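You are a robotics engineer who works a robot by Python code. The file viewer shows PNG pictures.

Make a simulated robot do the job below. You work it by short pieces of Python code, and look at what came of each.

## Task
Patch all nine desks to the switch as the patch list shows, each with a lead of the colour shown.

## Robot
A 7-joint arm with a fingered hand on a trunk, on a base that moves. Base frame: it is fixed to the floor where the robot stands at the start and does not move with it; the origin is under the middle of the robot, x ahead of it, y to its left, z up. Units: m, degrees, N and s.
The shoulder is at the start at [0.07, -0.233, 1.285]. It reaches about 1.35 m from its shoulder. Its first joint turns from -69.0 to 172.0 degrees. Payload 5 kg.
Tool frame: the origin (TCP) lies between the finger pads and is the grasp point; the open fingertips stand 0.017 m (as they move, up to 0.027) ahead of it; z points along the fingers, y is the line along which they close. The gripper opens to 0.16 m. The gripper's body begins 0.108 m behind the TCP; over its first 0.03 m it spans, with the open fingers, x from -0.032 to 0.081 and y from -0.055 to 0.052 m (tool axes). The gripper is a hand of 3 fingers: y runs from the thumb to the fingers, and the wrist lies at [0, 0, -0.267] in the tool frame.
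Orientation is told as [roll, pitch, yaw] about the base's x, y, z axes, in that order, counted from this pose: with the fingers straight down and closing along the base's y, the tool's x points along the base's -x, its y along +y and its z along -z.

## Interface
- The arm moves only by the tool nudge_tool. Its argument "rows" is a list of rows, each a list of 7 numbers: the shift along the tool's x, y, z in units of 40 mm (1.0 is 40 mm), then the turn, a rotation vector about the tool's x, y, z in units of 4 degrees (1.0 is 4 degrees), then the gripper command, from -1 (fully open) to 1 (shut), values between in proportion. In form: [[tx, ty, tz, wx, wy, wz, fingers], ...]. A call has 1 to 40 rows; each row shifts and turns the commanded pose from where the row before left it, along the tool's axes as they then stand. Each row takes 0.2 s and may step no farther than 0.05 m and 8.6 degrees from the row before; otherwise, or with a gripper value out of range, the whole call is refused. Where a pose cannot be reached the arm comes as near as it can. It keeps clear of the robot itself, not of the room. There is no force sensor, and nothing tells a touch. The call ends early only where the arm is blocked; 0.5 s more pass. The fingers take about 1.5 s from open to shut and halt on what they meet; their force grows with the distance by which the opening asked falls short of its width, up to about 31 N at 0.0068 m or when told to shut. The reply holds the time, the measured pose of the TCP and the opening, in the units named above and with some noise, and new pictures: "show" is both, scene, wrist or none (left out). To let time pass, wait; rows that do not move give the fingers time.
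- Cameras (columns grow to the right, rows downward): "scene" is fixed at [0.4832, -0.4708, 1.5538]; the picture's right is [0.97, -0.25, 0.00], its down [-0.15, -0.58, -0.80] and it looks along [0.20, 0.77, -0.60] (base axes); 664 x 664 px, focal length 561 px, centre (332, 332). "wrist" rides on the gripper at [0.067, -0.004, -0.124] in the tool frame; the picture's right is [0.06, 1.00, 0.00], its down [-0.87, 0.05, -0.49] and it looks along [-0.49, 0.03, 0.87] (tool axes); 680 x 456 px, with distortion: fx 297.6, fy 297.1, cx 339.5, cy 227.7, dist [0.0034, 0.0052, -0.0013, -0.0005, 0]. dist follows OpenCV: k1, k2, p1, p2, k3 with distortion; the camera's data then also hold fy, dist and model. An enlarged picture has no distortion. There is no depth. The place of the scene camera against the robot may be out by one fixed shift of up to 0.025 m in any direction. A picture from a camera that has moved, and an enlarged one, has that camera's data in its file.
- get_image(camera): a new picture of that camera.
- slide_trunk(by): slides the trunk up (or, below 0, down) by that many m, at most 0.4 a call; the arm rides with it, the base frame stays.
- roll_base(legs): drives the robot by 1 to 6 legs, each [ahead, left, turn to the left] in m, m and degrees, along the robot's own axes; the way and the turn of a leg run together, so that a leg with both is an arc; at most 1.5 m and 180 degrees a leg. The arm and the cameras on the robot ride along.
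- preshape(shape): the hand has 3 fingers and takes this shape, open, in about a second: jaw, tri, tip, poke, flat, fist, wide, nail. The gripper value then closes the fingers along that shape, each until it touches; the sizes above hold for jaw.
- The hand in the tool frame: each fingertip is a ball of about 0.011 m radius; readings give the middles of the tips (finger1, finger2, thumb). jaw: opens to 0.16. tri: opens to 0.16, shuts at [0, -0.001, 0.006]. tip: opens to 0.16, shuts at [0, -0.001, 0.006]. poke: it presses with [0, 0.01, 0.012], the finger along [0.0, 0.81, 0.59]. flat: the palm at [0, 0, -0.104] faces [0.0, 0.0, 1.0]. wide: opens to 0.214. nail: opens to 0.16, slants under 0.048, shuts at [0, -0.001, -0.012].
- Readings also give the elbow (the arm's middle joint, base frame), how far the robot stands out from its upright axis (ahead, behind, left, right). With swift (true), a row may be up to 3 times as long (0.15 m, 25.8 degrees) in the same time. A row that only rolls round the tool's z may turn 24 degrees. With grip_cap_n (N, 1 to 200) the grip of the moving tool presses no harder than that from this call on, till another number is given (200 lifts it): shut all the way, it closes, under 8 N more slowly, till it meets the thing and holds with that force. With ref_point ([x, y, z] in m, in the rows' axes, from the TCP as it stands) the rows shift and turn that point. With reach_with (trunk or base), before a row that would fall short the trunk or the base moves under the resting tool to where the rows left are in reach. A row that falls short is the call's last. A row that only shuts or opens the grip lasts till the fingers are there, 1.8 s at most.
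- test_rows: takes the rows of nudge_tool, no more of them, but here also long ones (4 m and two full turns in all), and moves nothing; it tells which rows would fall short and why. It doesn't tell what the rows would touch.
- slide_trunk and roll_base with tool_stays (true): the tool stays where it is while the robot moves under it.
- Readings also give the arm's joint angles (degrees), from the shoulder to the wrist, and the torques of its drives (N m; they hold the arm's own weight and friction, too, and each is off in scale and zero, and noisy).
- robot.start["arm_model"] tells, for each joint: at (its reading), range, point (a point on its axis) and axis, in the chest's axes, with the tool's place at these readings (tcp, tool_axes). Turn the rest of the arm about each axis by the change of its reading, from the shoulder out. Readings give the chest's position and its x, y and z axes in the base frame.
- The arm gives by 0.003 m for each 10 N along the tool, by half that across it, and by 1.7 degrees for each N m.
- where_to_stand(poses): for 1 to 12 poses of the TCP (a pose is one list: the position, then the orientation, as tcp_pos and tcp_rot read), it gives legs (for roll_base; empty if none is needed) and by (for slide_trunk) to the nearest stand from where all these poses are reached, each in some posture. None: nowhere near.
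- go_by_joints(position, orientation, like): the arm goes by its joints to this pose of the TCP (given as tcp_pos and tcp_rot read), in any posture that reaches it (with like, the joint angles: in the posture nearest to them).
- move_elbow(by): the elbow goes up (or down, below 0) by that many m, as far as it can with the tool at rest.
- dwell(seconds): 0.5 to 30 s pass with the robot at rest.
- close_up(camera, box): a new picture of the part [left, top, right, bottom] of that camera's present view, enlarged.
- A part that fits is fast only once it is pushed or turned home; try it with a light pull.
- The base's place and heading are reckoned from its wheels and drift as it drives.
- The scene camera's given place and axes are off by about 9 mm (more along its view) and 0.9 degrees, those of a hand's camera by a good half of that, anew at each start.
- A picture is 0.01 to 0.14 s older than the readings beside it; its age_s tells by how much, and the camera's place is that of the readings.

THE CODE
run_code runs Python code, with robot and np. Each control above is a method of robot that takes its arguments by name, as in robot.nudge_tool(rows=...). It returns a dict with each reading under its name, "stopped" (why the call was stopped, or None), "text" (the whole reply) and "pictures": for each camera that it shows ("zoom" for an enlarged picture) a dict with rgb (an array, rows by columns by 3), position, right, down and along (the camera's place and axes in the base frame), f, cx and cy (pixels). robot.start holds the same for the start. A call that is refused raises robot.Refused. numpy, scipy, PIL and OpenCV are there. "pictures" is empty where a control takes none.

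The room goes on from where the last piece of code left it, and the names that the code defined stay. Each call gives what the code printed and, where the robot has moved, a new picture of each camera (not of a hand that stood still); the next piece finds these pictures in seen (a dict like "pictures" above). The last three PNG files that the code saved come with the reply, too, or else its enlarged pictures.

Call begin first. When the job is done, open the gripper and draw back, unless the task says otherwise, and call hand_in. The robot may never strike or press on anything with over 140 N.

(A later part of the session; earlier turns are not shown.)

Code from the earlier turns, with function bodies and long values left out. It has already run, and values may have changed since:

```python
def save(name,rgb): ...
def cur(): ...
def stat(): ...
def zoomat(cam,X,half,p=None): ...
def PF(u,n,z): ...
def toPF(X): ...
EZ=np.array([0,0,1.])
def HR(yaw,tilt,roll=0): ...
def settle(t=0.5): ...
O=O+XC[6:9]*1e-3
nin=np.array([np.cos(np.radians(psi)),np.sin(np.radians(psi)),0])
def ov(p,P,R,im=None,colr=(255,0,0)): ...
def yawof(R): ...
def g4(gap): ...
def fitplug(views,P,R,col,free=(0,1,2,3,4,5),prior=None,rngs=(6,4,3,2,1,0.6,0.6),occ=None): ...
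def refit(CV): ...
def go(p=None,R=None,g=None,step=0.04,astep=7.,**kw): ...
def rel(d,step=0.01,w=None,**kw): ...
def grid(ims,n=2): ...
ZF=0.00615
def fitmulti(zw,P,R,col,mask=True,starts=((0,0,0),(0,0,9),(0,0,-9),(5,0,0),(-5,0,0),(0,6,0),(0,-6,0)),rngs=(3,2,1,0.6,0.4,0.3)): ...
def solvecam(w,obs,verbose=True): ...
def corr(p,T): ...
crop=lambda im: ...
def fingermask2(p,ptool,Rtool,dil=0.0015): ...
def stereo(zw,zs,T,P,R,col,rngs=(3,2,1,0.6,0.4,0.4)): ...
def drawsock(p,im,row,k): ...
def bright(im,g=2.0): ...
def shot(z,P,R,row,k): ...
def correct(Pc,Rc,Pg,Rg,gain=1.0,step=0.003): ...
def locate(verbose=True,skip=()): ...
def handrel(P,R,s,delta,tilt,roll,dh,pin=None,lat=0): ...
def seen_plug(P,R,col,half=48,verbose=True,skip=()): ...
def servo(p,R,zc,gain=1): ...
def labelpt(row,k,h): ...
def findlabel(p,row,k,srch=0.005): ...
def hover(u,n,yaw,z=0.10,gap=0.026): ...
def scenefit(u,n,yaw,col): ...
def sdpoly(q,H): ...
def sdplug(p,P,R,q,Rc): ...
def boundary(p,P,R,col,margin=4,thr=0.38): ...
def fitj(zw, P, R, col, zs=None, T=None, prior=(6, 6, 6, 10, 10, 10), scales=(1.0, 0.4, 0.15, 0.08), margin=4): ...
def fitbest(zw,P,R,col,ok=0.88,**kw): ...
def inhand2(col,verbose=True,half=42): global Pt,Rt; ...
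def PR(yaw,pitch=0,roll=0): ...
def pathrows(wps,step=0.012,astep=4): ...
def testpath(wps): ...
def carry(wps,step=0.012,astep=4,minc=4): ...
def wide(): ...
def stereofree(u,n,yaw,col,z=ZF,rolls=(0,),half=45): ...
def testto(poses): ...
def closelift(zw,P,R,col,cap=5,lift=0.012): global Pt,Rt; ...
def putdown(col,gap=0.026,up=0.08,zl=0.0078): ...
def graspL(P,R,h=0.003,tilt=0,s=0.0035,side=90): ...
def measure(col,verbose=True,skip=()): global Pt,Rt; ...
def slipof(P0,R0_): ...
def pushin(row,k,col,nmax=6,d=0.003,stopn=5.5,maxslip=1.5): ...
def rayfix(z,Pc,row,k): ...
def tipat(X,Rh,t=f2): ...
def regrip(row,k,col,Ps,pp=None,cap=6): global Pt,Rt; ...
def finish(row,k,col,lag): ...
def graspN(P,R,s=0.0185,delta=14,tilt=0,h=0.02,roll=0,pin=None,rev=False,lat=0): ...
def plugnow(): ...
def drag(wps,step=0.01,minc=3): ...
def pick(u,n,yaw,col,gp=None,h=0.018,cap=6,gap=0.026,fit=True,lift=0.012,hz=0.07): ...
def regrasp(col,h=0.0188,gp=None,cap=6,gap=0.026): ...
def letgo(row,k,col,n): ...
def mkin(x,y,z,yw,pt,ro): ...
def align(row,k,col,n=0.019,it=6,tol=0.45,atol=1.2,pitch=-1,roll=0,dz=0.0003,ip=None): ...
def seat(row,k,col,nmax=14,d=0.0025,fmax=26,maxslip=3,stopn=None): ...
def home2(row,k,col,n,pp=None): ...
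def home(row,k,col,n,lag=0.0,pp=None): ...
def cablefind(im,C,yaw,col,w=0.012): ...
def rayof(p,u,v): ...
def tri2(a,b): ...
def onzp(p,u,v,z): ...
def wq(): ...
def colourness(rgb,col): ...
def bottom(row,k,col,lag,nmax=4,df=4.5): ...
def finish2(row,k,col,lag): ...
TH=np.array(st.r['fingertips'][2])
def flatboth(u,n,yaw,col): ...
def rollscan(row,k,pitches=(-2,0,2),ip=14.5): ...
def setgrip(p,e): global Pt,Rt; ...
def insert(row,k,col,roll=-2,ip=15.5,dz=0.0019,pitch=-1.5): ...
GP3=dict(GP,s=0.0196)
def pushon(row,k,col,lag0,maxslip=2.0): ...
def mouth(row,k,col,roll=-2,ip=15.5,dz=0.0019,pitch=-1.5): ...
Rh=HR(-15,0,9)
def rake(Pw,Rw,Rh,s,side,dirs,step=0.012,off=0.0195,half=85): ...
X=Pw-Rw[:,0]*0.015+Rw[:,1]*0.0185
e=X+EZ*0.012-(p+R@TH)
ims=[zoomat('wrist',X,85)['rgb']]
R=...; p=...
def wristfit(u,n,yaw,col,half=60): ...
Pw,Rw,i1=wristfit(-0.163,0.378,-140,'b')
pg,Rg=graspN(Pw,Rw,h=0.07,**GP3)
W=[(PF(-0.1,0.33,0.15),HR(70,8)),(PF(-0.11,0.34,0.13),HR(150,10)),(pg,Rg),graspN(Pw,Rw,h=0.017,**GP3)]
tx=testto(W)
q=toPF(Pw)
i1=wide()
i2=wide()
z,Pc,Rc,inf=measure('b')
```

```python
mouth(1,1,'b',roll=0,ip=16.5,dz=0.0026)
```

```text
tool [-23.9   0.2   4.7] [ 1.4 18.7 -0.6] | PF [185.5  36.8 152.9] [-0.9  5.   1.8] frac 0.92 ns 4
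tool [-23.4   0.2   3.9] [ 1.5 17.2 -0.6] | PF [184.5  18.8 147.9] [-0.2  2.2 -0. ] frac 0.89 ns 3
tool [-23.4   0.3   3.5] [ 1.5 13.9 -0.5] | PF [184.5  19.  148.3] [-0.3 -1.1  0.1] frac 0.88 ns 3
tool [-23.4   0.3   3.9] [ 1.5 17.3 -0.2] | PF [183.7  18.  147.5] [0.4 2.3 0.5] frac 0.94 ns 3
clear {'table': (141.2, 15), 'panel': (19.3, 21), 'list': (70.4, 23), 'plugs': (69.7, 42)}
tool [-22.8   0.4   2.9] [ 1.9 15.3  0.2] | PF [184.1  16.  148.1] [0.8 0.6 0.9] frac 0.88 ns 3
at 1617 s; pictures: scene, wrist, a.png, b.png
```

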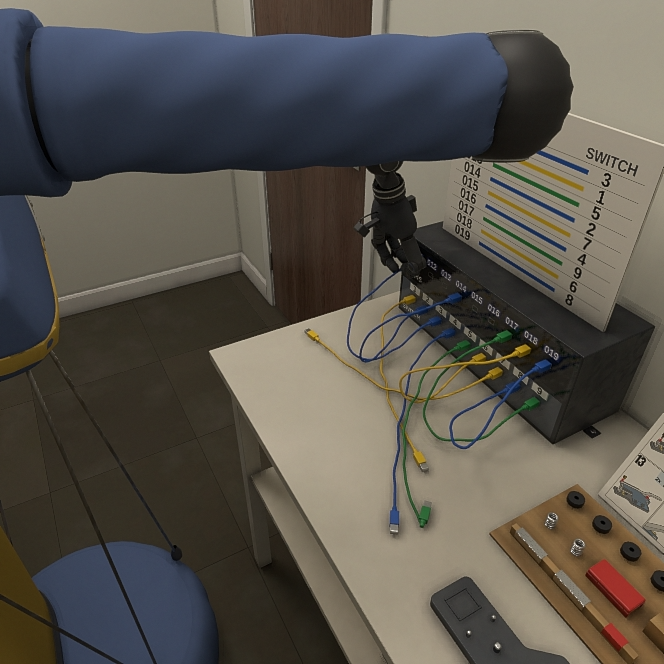

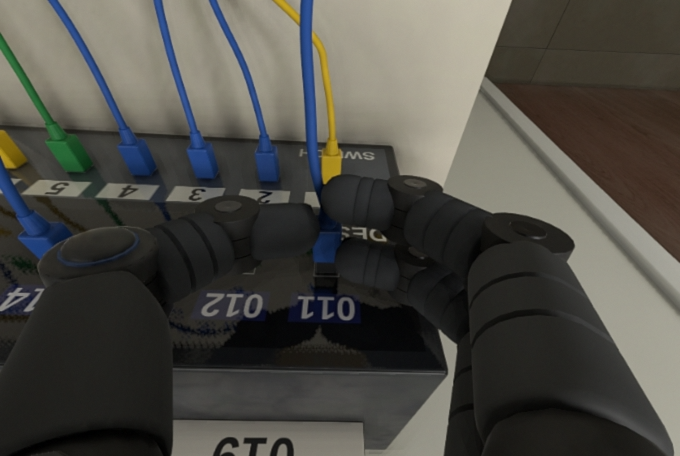

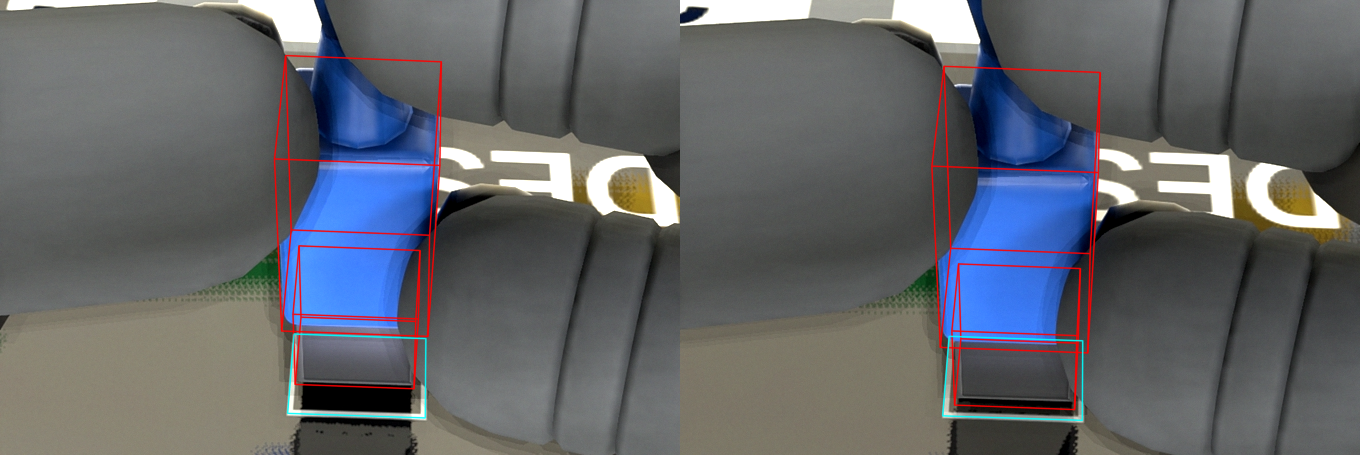

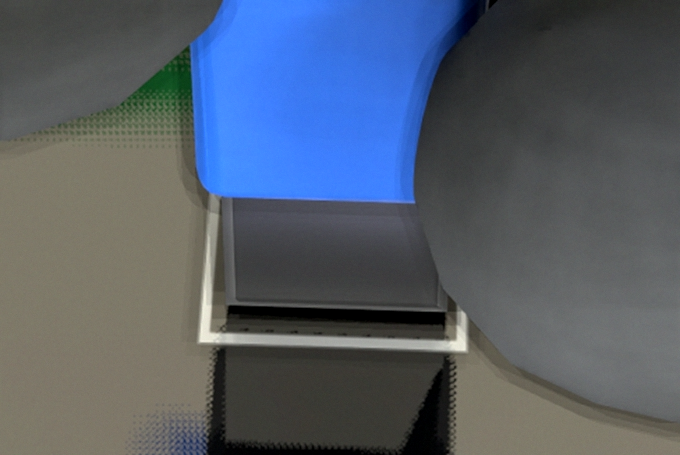

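```python
rel(EZ*0.0007,step=0.003);settle();setgrip([-23.6,0.3,4.2],[1.5,17,-0.4])
lag,n=pushon(1,1,'b',0,maxslip=3)
```

```text
n 10.6 F -0.4 lag -0.2 slip 0.6 rot 2.2 [184.2  13.7 147.7] [0.9 4.3 1.4] frac 0.92 15.0 68.8
  n 9.4 F 4.2 lag 2.0 slip 1.2 rot 2.7 [183.8  12.4 147.6] [1.3 3.8 2.5] frac 0.93 13.7 68.2
  n 7.9 F 5.6 lag 1.5 slip 1.5 rot 2.1 [183.9  11.7 148.3] [1.1 3.8 1.9] frac 0.91 12.2 68.1
  n 6.4 F 4.0 lag 2.3 slip 1.4 rot 3.0 [184.   10.5 148.6] [1.2 5.1 1.4] frac 0.94 10.4 67.4
  n 5.1 F 7.4 lag 2.3 slip 1.2 rot 1.3 [183.9   8.3 147.7] [0.9 3.6 0.6] frac 0.94 9.2 67.1
  n 3.7 F 9.9 lag 2.1 slip 0.6 rot 2.7 [184.    7.2 147.9] [ 0.5 -0.4  0.5] frac 0.89 8.1 66.9
  n 2.2 F 8.1 lag 3.3 slip 1.4 rot 3.7 [184.1   5.4 147.8] [0.9 6.1 0.3] frac 0.98 5.8 66.5
w -16.1 f1y 6.1
  dF 1.7 dlag 0.6
  dF -0.6 dlag 1.3
  dF 0.9 dlag 1.8
  dF 4.2 dlag 1.1
  dF 8.4 dlag 2.0
 pull F -7.6 lag -1.0
 seat [183.94  -0.46 145.  ] {'n': [107], 'inl': 41, 'med': 0.148}
[(0, 5), (0, 6), (0, 7), (0, 9), (0, 8), (1, 9), (1, 7), (1, 8), (0, 1), (0, 4), (0, 3), (0, 2), (1, 4), (1, 1)]
at 1638 s; pictures: scene, wrist, a.png
```

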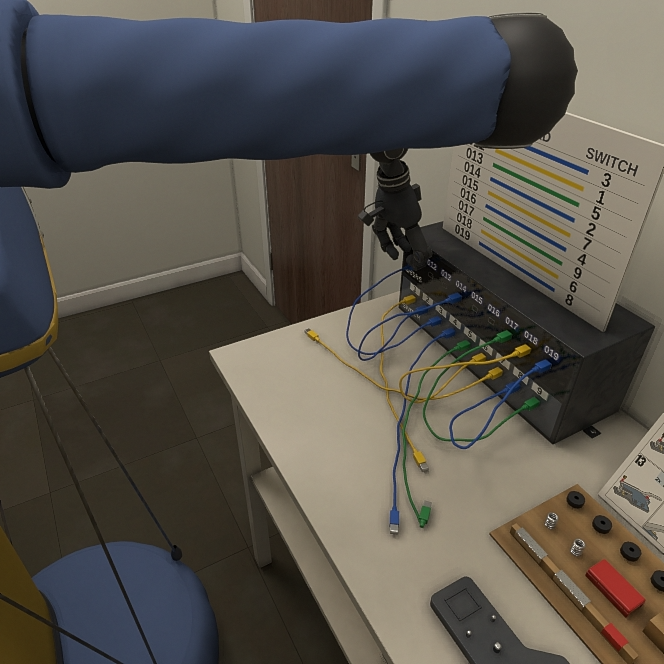

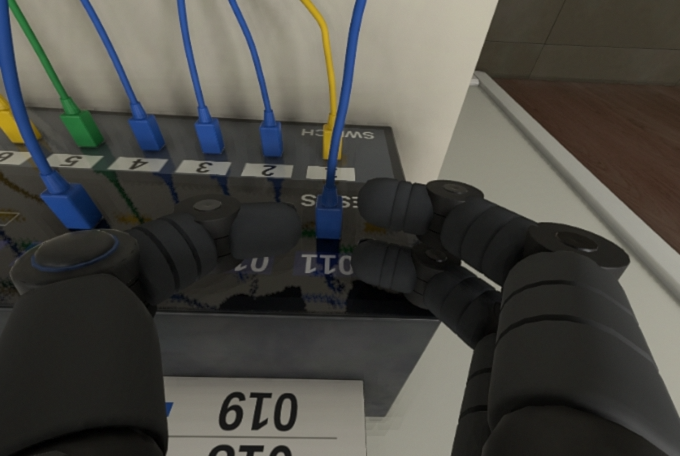

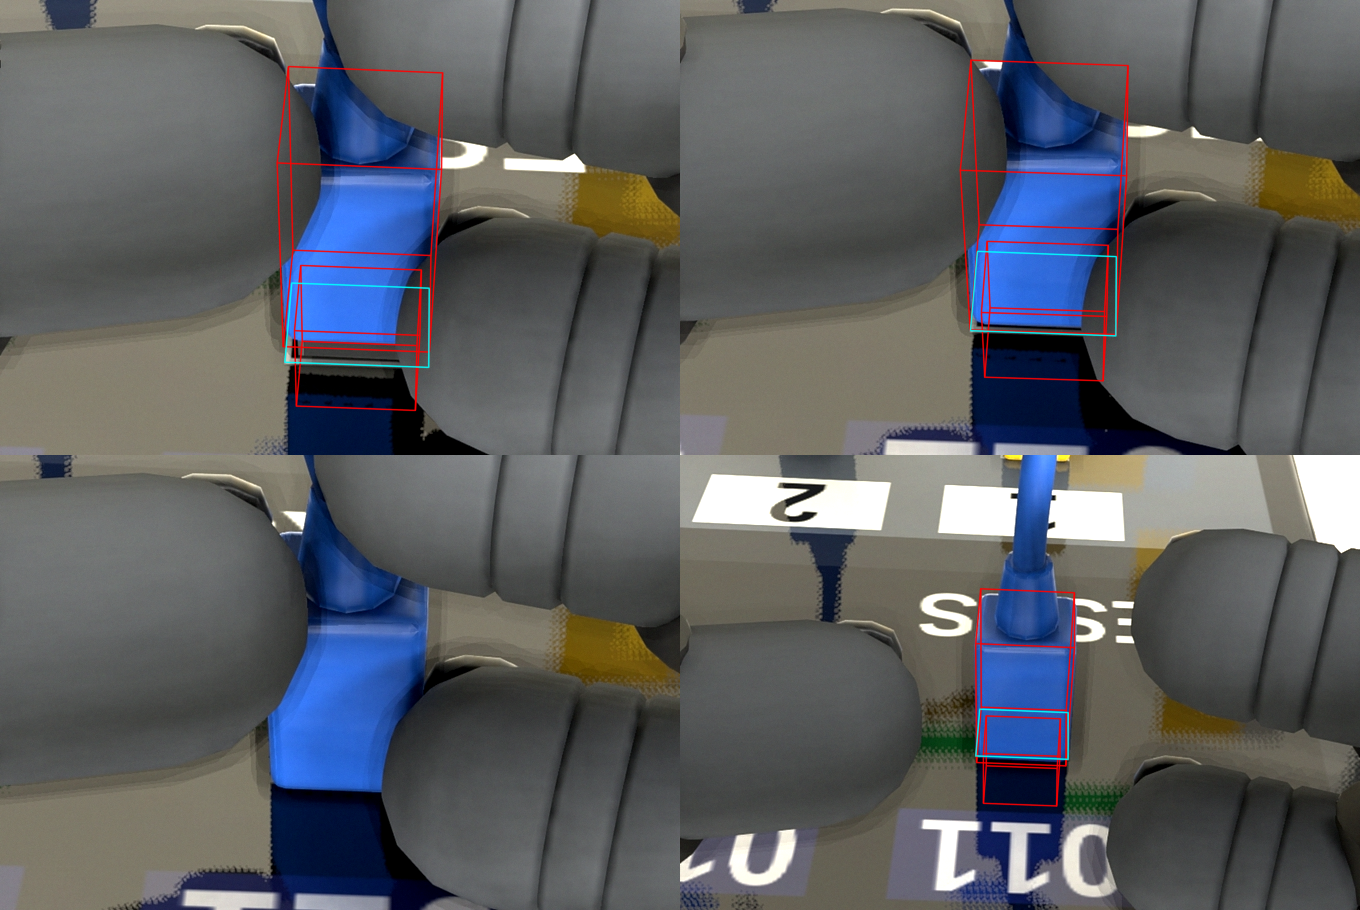

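```python
rel(EZ*0.04-nin*0.03,step=0.012)
Rh=HR(-22,0,9);p1=tipat(PF(-0.237,0.305,0.06),Rh,TH);print(testto([(PF(0.05,0.27,0.21),HR(0,5)),(p1,Rh),(p1-EZ*0.05,Rh)]))
go(PF(0.05,0.27,0.21),HR(0,5));go(p1+EZ*0.04,Rh,g=-1);go(p1,Rh);settle()
Pw,Rw,i1=wristfit(-0.2385,0.33,-124,'b');save('b.png',i1)
X=Pw-Rw[:,0]*0.015+Rw[:,1]*0.0195;X[2]=O[2]+0.017
go(tipat(X+EZ*0.012,Rh,TH),Rh,step=0.008);settle();p,R=cur();e=X+EZ*0.012-(p+R@TH)
rel(e*[0.5,0.5,0]-EZ*0.0115,step=0.003);settle();p,R=cur();print('thumb',(toPF(p+R@TH)*1e3).round(1),'aim',(toPF(X)*1e3).round(1));ims=[zoomat('wrist',X,85)['rgb']]
for dd,dz in((146,0),(142,-0.002),(138,0)):
    rel(PR(dd)[:,0]*0.014+EZ*dz,step=0.003);settle();p,R=cur();ims.append(zoomat('wrist',p+R@TH+PR(146)[:,0]*0.01,85)['rgb']);print((toPF(p+R@TH)*1e3).round(1))
save('a.png',grid(ims))
```

```text
every row is in reach
wrist [-242.2  332.5    6.1] -125.0 {'n': [135], 'inl': 125, 'med': 0.07}
thumb [-241.3  305.7   18.4] aim [-241.1  307.9   17. ]
[-233.6  319.4   17.1]
[-224.5  331.4   16.6]
[-215.4  341.8   16.5]
at 1654 s; pictures: scene, wrist, b.png, a.png
```

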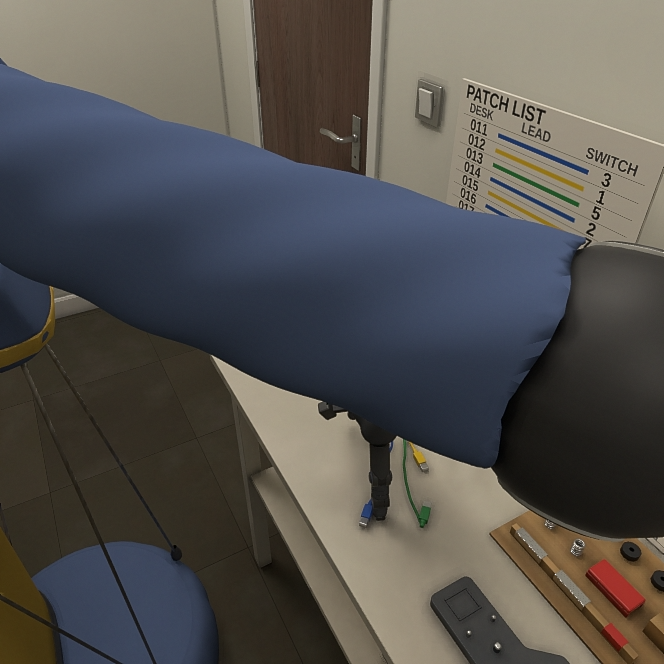

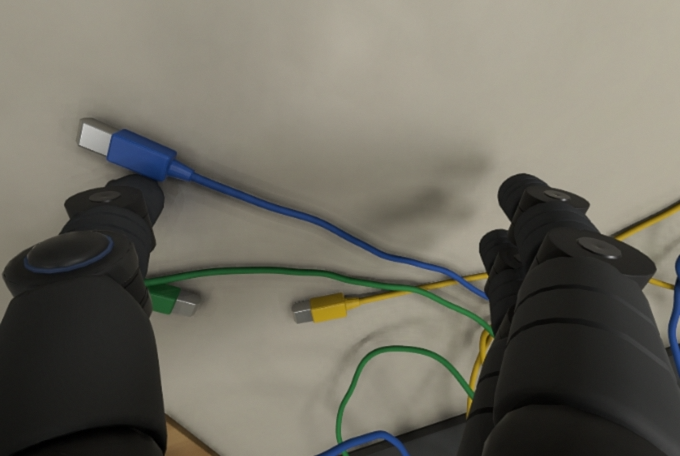

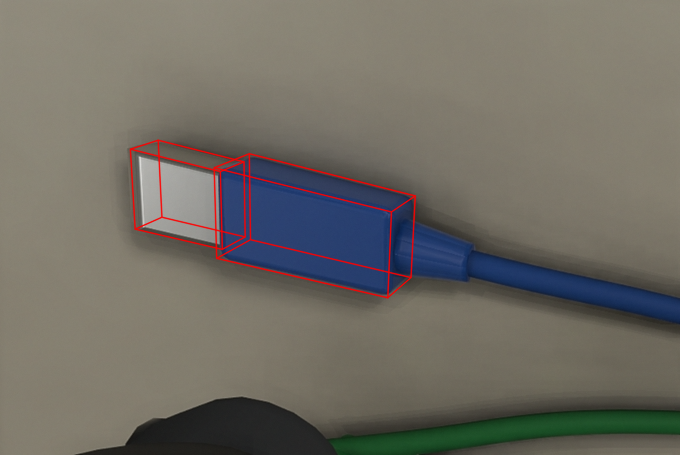

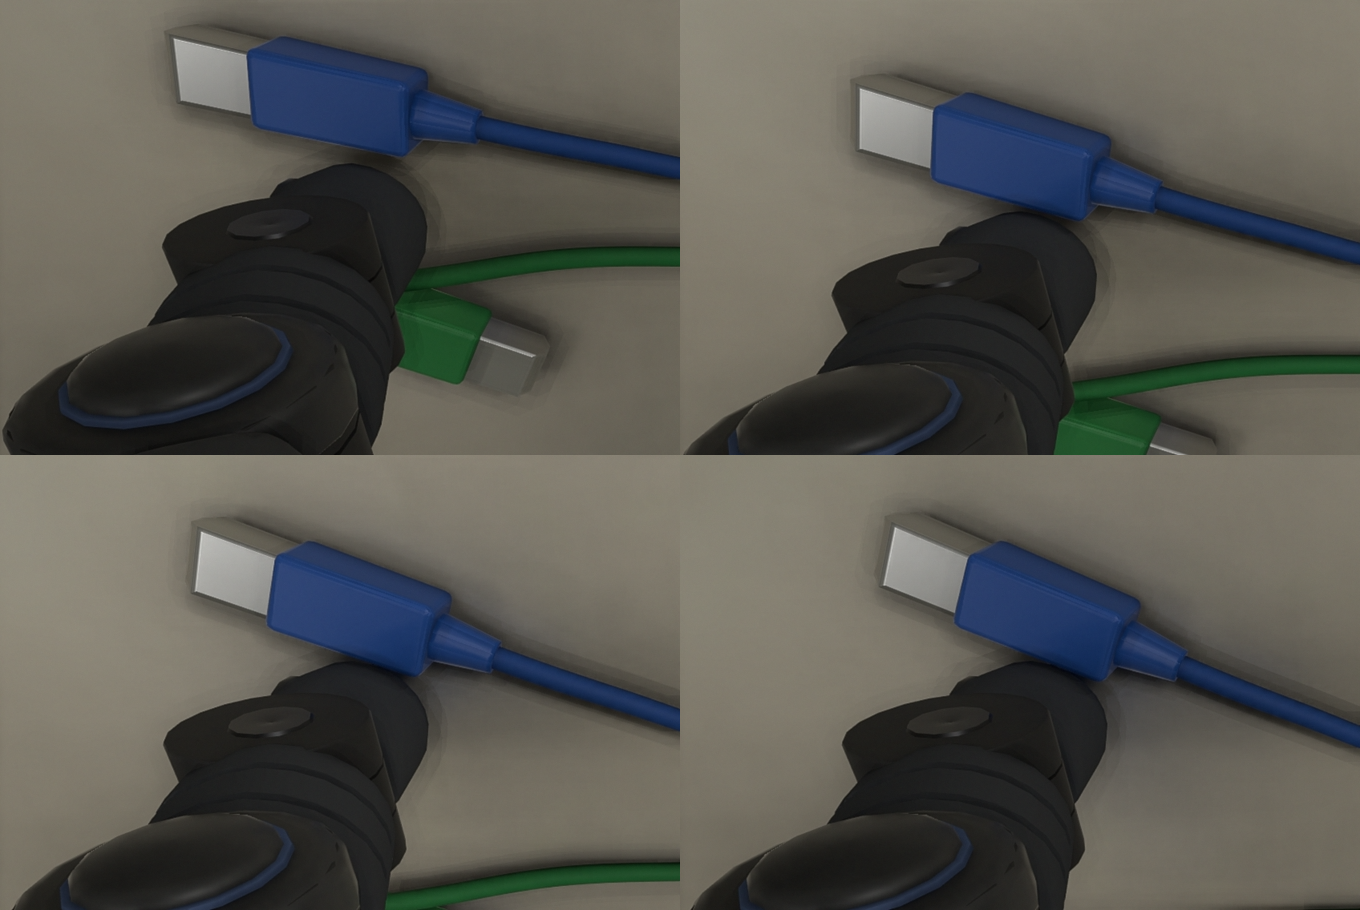

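```python
rel(PR(148)[:,0]*0.010,step=0.003);rel(-PR(140)[:,0]*0.004+EZ*0.004,step=0.003);rel(EZ*0.05,step=0.015);settle()
Pw,Rw,i1=wristfit(-0.204,0.372,-140,'b');save('b.png',i1)
pg,Rg=graspN(Pw,Rw,h=0.07,**GP3)
W=[(PF(-0.14,0.33,0.14),HR(65,8)),(PF(-0.15,0.34,0.12),HR(150,10)),(pg,Rg),graspN(Pw,Rw,h=0.017,**GP3)];tx=testto(W);print(tx);assert tx.startswith('every')
for p_,R_ in W[:3]: go(p_,R_,g=g4(0.025))
settle();stat();q=toPF(Pw)
inf=pick(q[0],q[1],yawof(Rw),'b',gp=GP3,h=0.0168,cap=7.5,gap=0.025,fit=False);wq()
```

```text
wrist [-204.2  372.6    6.1] -141.2 {'n': [133], 'inl': 133, 'med': 0.075}
every row is in reach
t 1668.2 pos [0.6581, 0.0336, 0.8552] rot [-0.9, -11.0, -120.8] gap 0.0252 err [ 1.8  0.8 -1. ] [-0.07 -0.04  0.21] q [93.0, 50.0, -129.2, 121.8, -66.9, -11.9, -156.3] chest [0.0901, 0.2447, 1.4469]
flat [-205.3  370.6    6.1] -141.0 {'n': [112], 'inl': 103, 'med': 0.038} | freez [-204.9  370.2    6.7] {'n': [112], 'inl': 110, 'med': 0.03}
flat [-206.   370.3    6.1] -140.7 {'n': [111], 'inl': 95, 'med': 0.054} | freez [-205.   369.3    7.5] {'n': [112], 'inl': 109, 'med': 0.041}
flat [-204.9  370.6    6.1] -140.8 {'n': [107], 'inl': 97, 'med': 0.038} | freez [-204.3  369.9    7. ] {'n': [107], 'inl': 104, 'med': 0.03}
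 off (along,lat,up) [ 1.8 -0.  -2.5]
flat [-205.5  371.     6.1] -141.0 {'n': [108], 'inl': 107, 'med': 0.037} | freez [-205.2  370.7    6.6] {'n': [108], 'inl': 105, 'med': 0.035}
 off (along,lat,up) [0.6 0.2 0.1]
inhand [-24.5   0.6   0.4] [ 3.3  9.3 -0.3] {'inl': 90, 'n': [105, 0], 'med': 0.012, 'frac': 0.92, 'cost': 1.06} [[0.0153, 0.0063, -0.0122], [-0.0152, 0.0141, -0.0106], [0.0003, -0.0159, -0.0129]]
inhand [-25.5  -0.2   4. ] [ 1.3 13.2 -3.2] {'inl': 91, 'n': [99, 0], 'med': 0.033, 'frac': 0.94, 'cost': 0.97} [[0.0152, 0.0064, -0.011], [-0.0152, 0.0141, -0.0106], [0.0003, -0.0159, -0.0129]]
t 1679.1 pos [0.657, 0.0327, 0.8136] rot [-1.1, -11.0, -120.7] gap 0.0023 err [-1.5  1.4 -0.1] [0.03 0.13 0.08] q [88.5, 50.0, -127.2, 119.0, -66.3, -13.9, -158.3] chest [0.0894, 0.2447, 1.4394]
w -18.6 f1y 6.4
at 1679 s; pictures: scene, wrist, b.png, a.png
```

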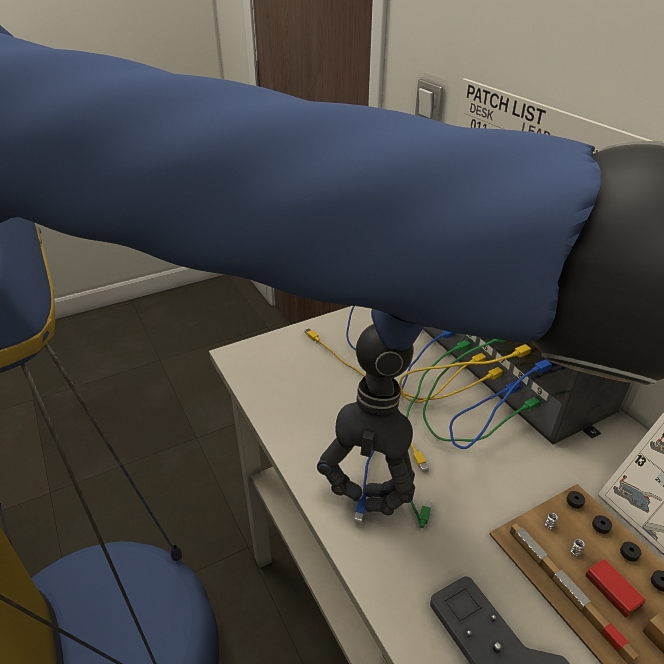

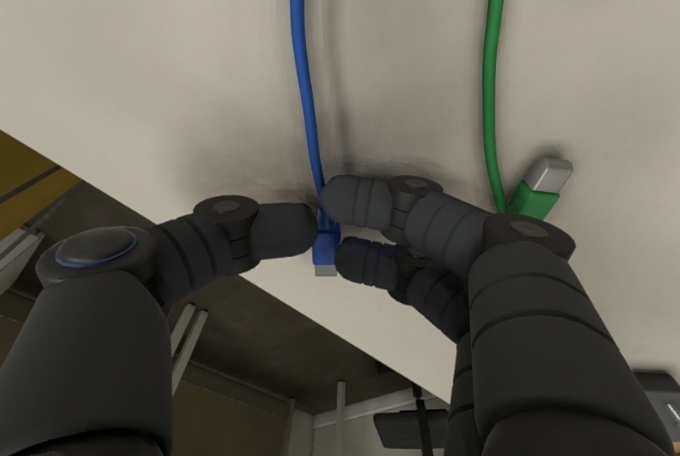

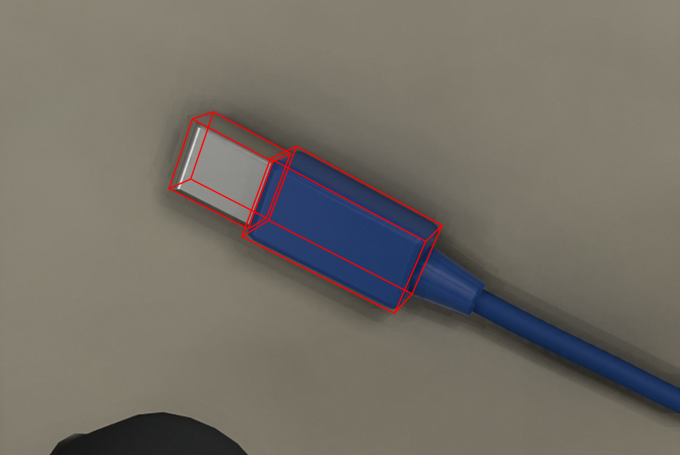

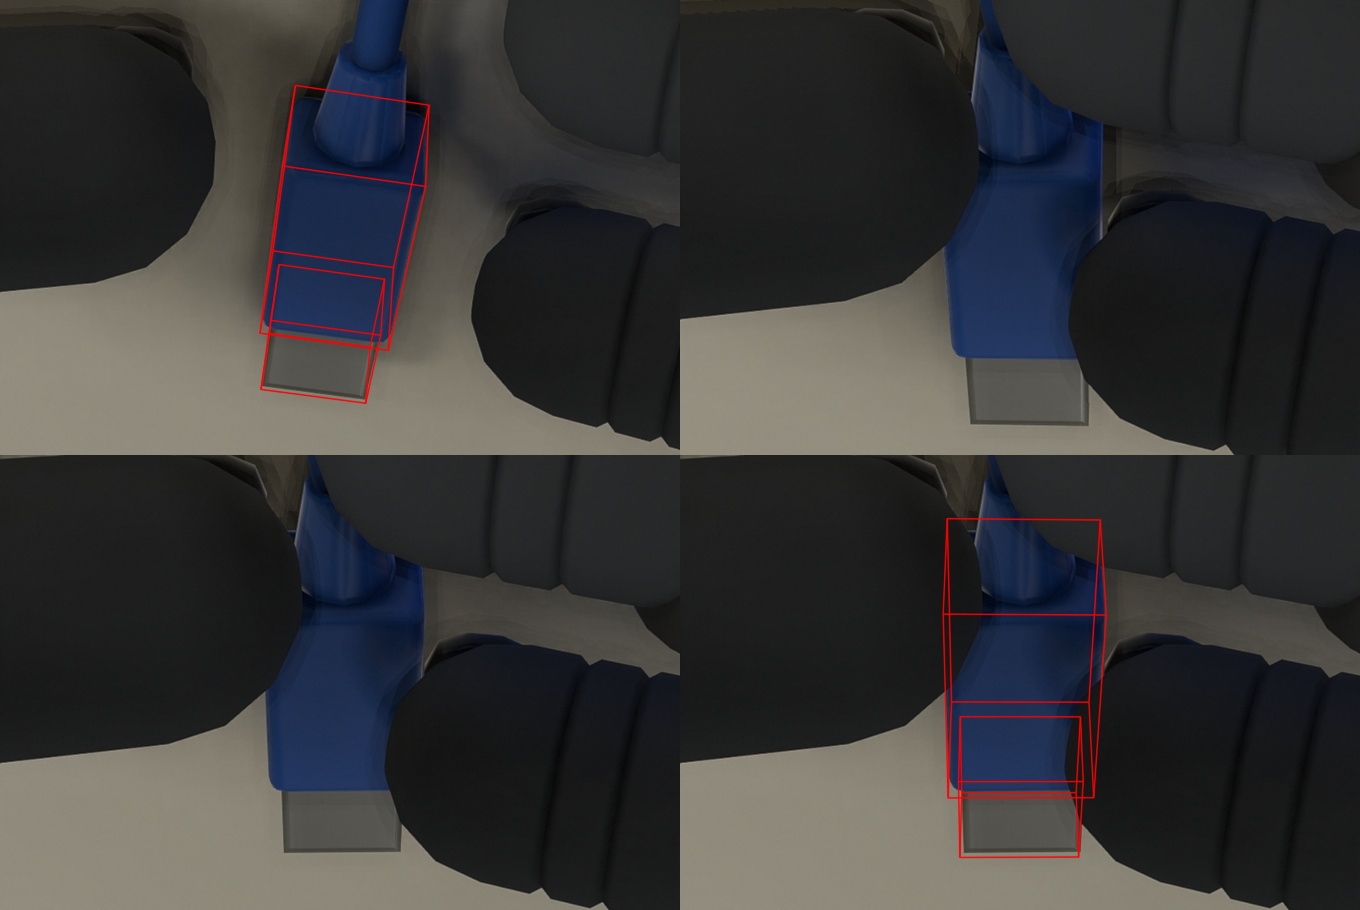

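```python
carry([(-0.18,0.385,0.04,210,0,-3),(-0.06,0.42,0.055,188,0,-3),(0.04,0.395,0.10,150,0,-3)]);i1=wide()
carry([(0.075,0.29,0.17,100,0,-3),(0.05,0.17,0.2,50,0,-3)]);i2=wide()
carry([(-0.015,0.08,0.19,14,0,-2),(-0.046,0.045,0.168,0,-2,-2),(-0.046,0.032,0.156,0,-2,-2)])
z,Pc,Rc,inf=measure('b');wq();rollscan(1,6,pitches=(-2,),ip=15.5);save('a.png',grid([i1,i2,wide()]));save('b.png',shot(z,Pc,Rc,1,6));stat()
```

```text
tool [-25.2  -0.8   4.7] [ 0.  17.3 -3.5] | PF [-44.7  35.5 155.9] [-0.9  6.  -1.7] frac 0.94 ns 4
w -18.0 f1y 6.4
-2 [(-6, (0.3, 37)), (-4, (-0.8, 37)), (-2, (-1.9, 37)), (0, (-3.0, 37)), (2, (-3.9, 37)), (4, (-4.7, 37))]
t 1694.9 pos [0.9022, 0.2487, 0.9536] rot [1.5, -11.2, 13.3] gap 0.0017 err [-2.8  0.6 -1.3] [-0.02 -0.03 -0.14] q [85.6, 40.7, -100.1, 102.6, -71.3, -15.5, 60.9] chest [0.0904, 0.2458, 1.4456]
at 1695 s; pictures: scene, wrist, a.png, b.png
```

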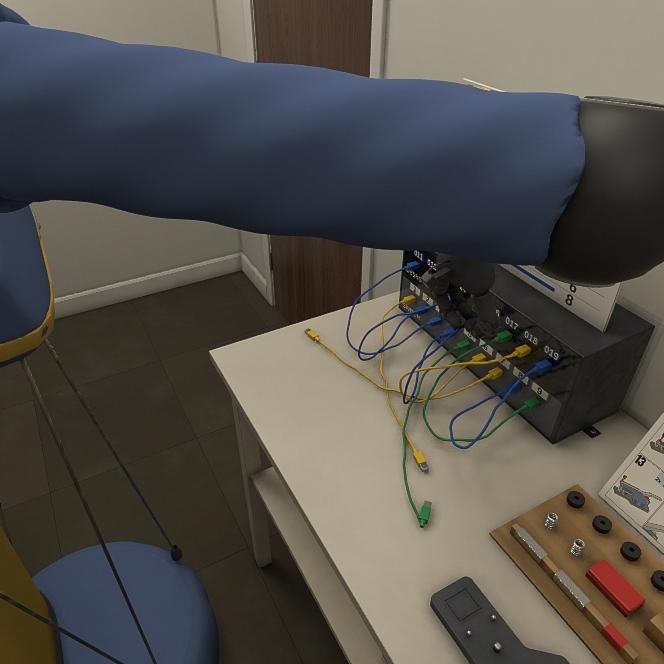

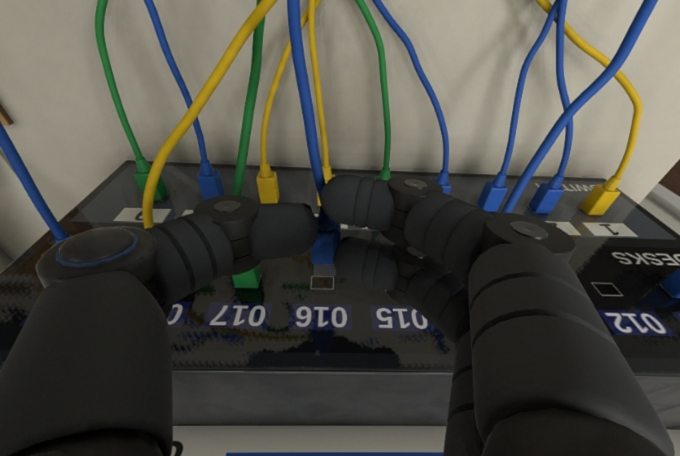

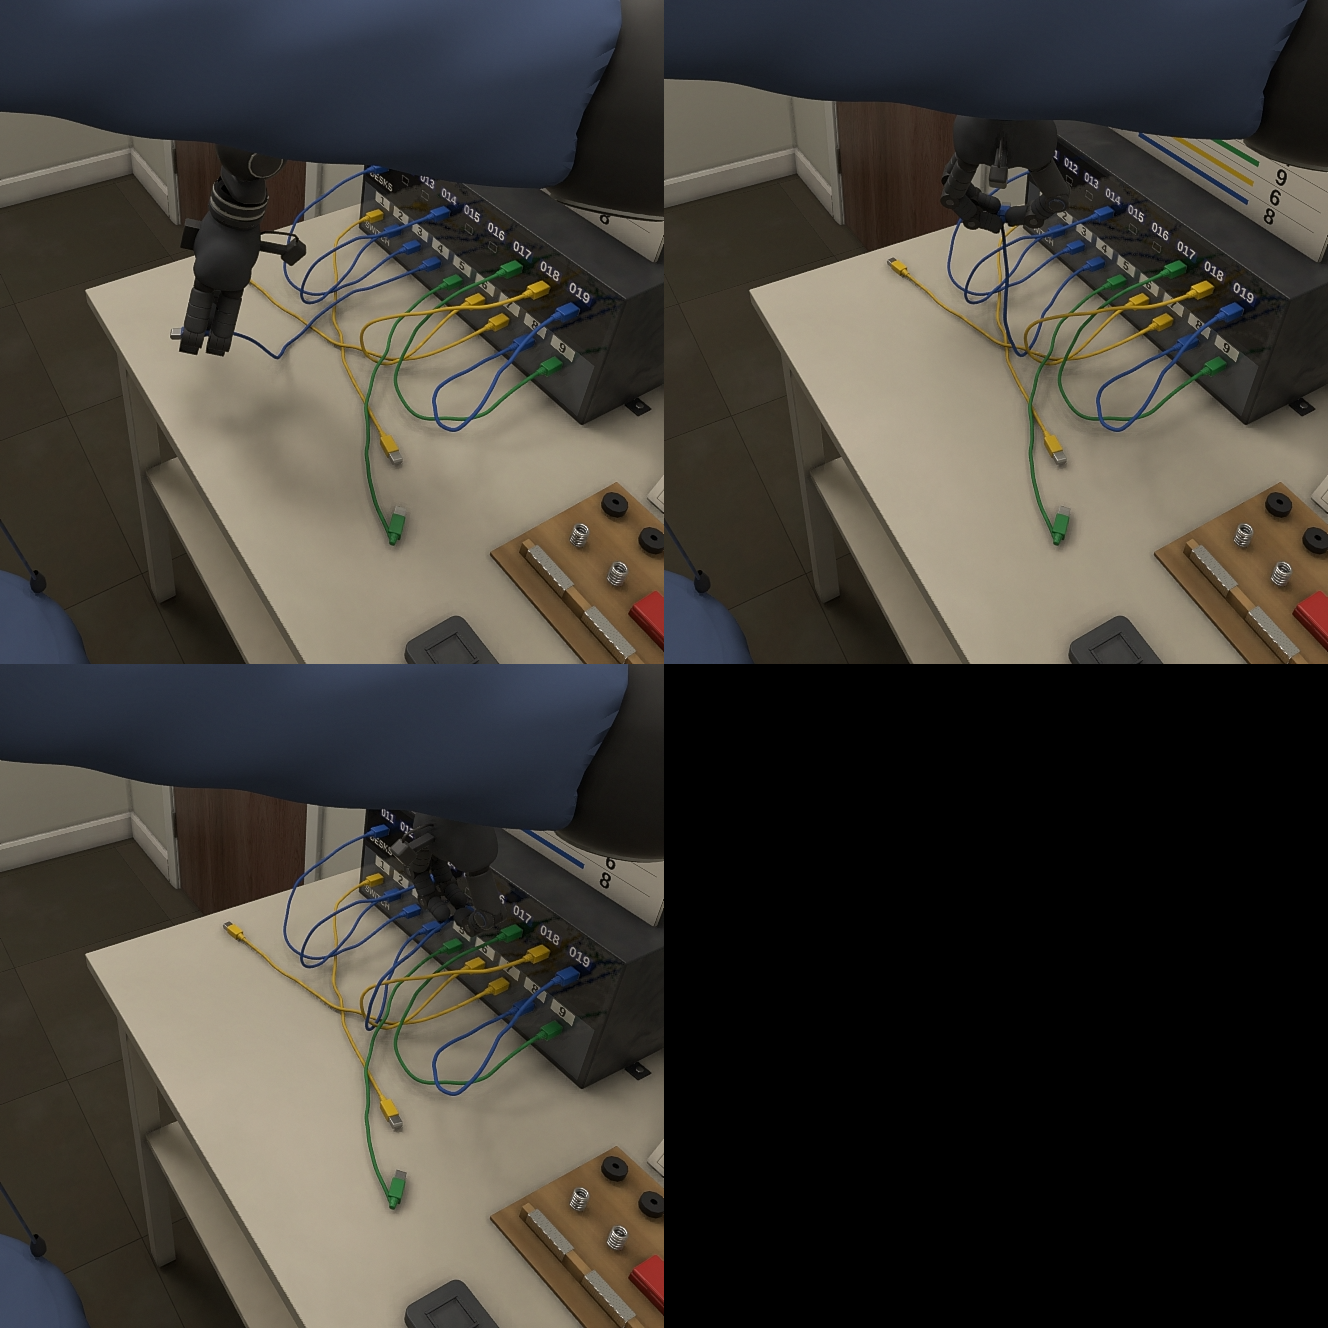

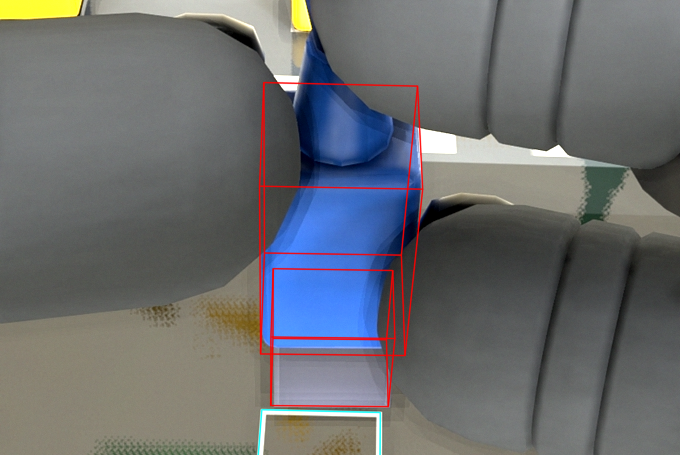

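```python
mouth(1,6,'b',roll=-3.5,ip=16,dz=0.0028)
```

```text
tool [-25.1  -0.8   4.5] [ 0.  17.3 -3.5] | PF [-44.7  35.7 156. ] [-0.9  6.  -1.8] frac 0.95 ns 4
tool [-24.3  -0.7   3.6] [ 0.2 18.3 -3.1] | PF [-46.4  18.7 148.4] [-0.   3.9 -3.1] frac 0.93 ns 2
clear {'table': (141.6, 15), 'panel': (21.1, 17), 'list': (71.1, 24), 'plugs': (12.3, 37)}
tool [-24.5  -0.7   3.7] [ 0.2 18.5 -3. ] | PF [-46.3  15.4 148.1] [ 0.1  4.2 -2.9] frac 0.96 ns 3
at 1699 s; pictures: scene, wrist, a.png, b.png
```

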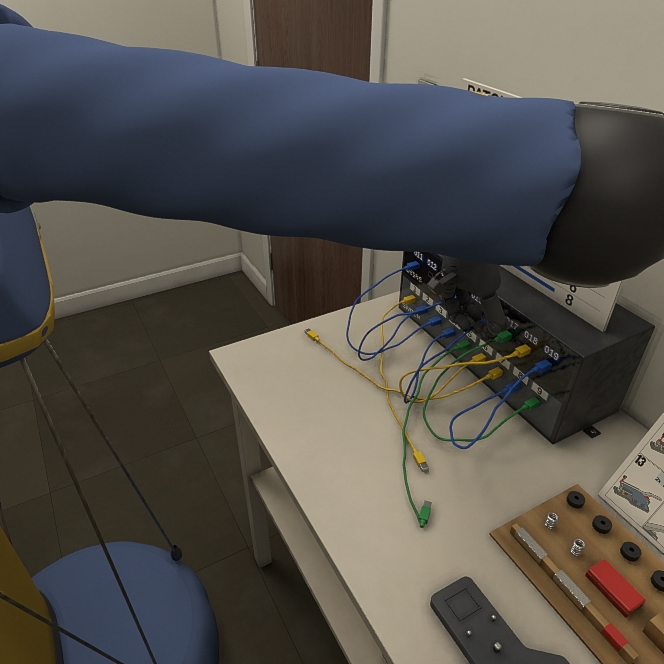

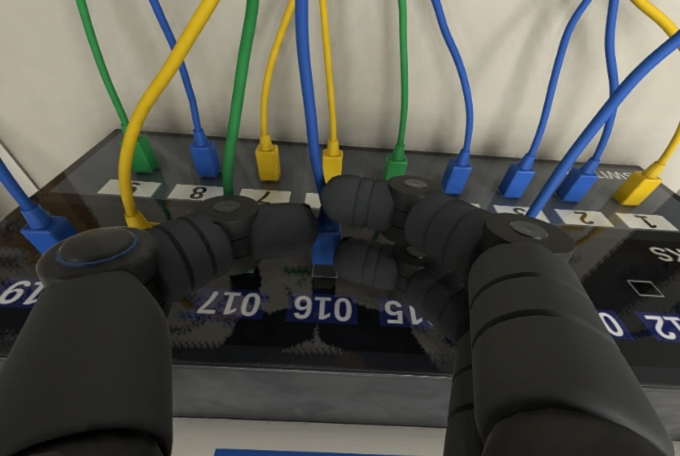

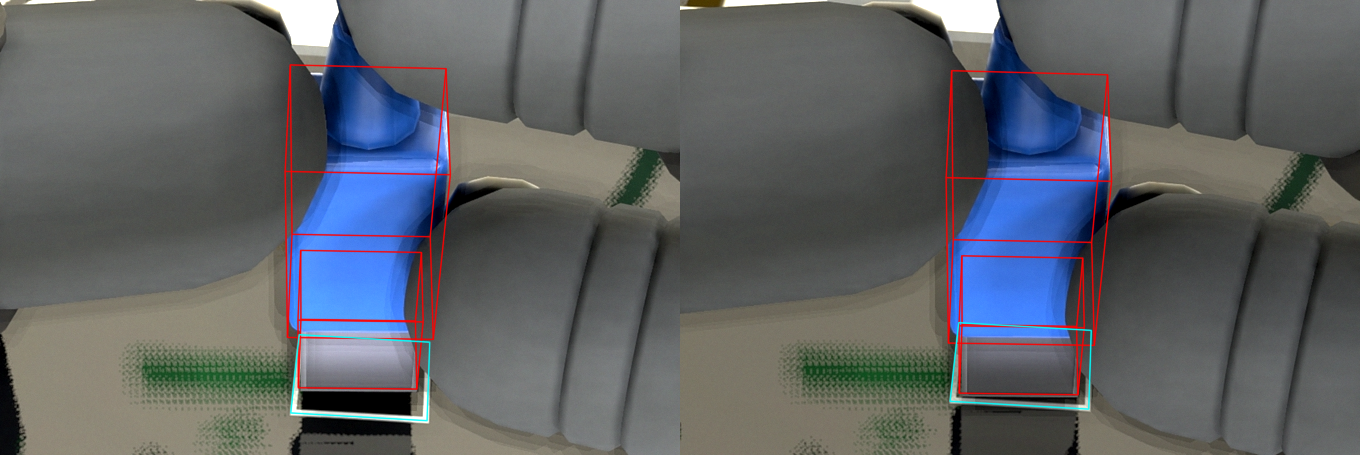

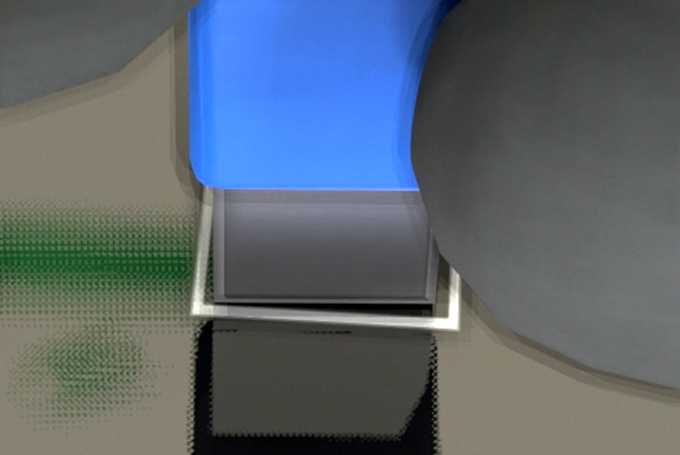

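```python
lag,n=pushon(1,6,'b',0,maxslip=3)
```

```text
n 10.4 F 0.9 lag 0.3 slip 1.5 rot 5.8 [-46.4  13.6 147.8] [1.2 6.2 2.5] frac 0.96 15.9 8.0
  n 9.6 F 3.1 lag -1.0 slip 2.4 rot 5.8 [-46.   13.3 148.3] [0.8 7.8 1.7] frac 0.99 14.8 7.5
  n 7.5 F 2.6 lag 0.1 slip 2.3 rot 5.8 [-45.9  11.7 148.6] [0.9 8.  1.5] frac 0.98 12.6 5.6
  n 6.6 F 2.4 lag 0.7 slip 2.3 rot 5.5 [-46.1  10.7 148.5] [1.2 7.8 1.3] frac 0.98 11.6 4.6
  n 5.2 F 5.9 lag 1.5 slip 2.7 rot 4.9 [-46.1   8.4 147.8] [0.7 6.9 1.2] frac 0.98 9.8 3.5
  n 4.4 F 7.6 lag 2.7 slip 3.2 rot 4.6 [-46.1   7.9 148. ] [0.6 7.2 0.6] frac 0.99 8.6 2.9
w -16.0 f1y 5.7
at 1705 s; pictures: scene, wrist, a.png
```

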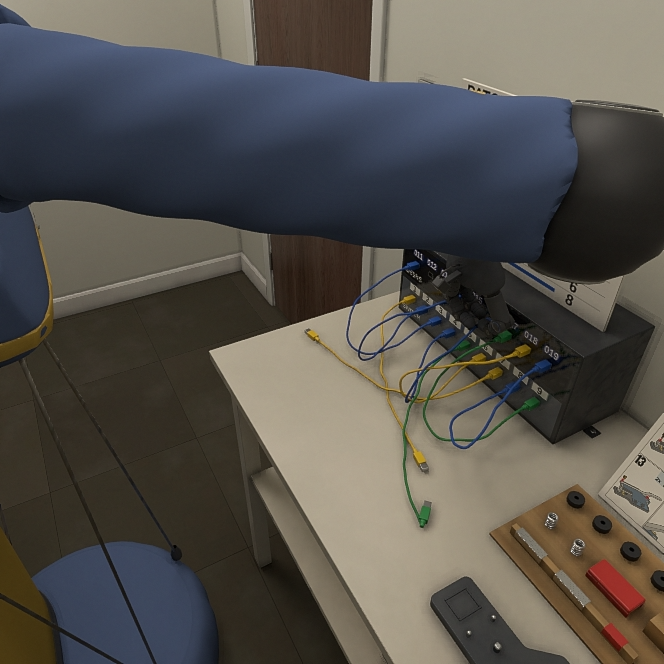

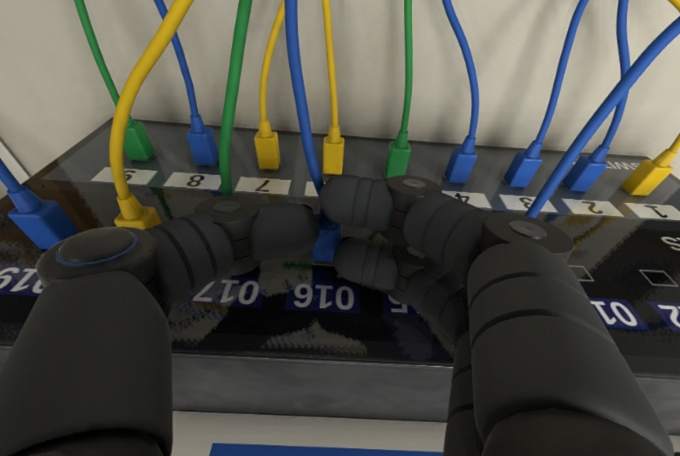

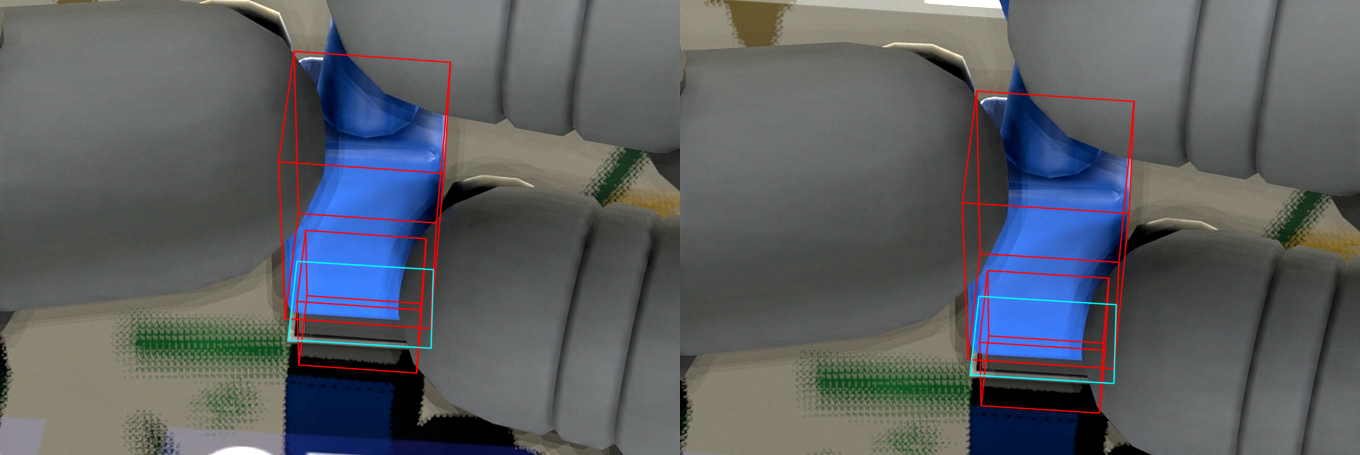

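```python
lag,n=pushon(1,6,'b',lag,maxslip=2)
```

```text
n 2.4 F -0.9 lag -1.0 slip -0.3 rot 1.1 [-45.8   5.8 148. ] [0.3 6.2 0.9] frac 0.99 6.4 1.2
w -16.2 f1y 5.7
  dF 0.9 dlag 0.5
  dF 1.1 dlag 0.5
  dF 2.2 dlag 1.3
  dF 4.1 dlag 2.2
 pull F -2.3 lag -1.6
 seat [-45.65  -0.35 145.  ] {'n': [107], 'inl': 61, 'med': 0.106}
[(0, 5), (0, 6), (0, 7), (0, 9), (0, 8), (1, 9), (1, 7), (1, 8), (0, 1), (0, 4), (0, 3), (0, 2), (1, 4), (1, 1), (1, 6)]
at 1716 s; pictures: scene, wrist, a.png
```

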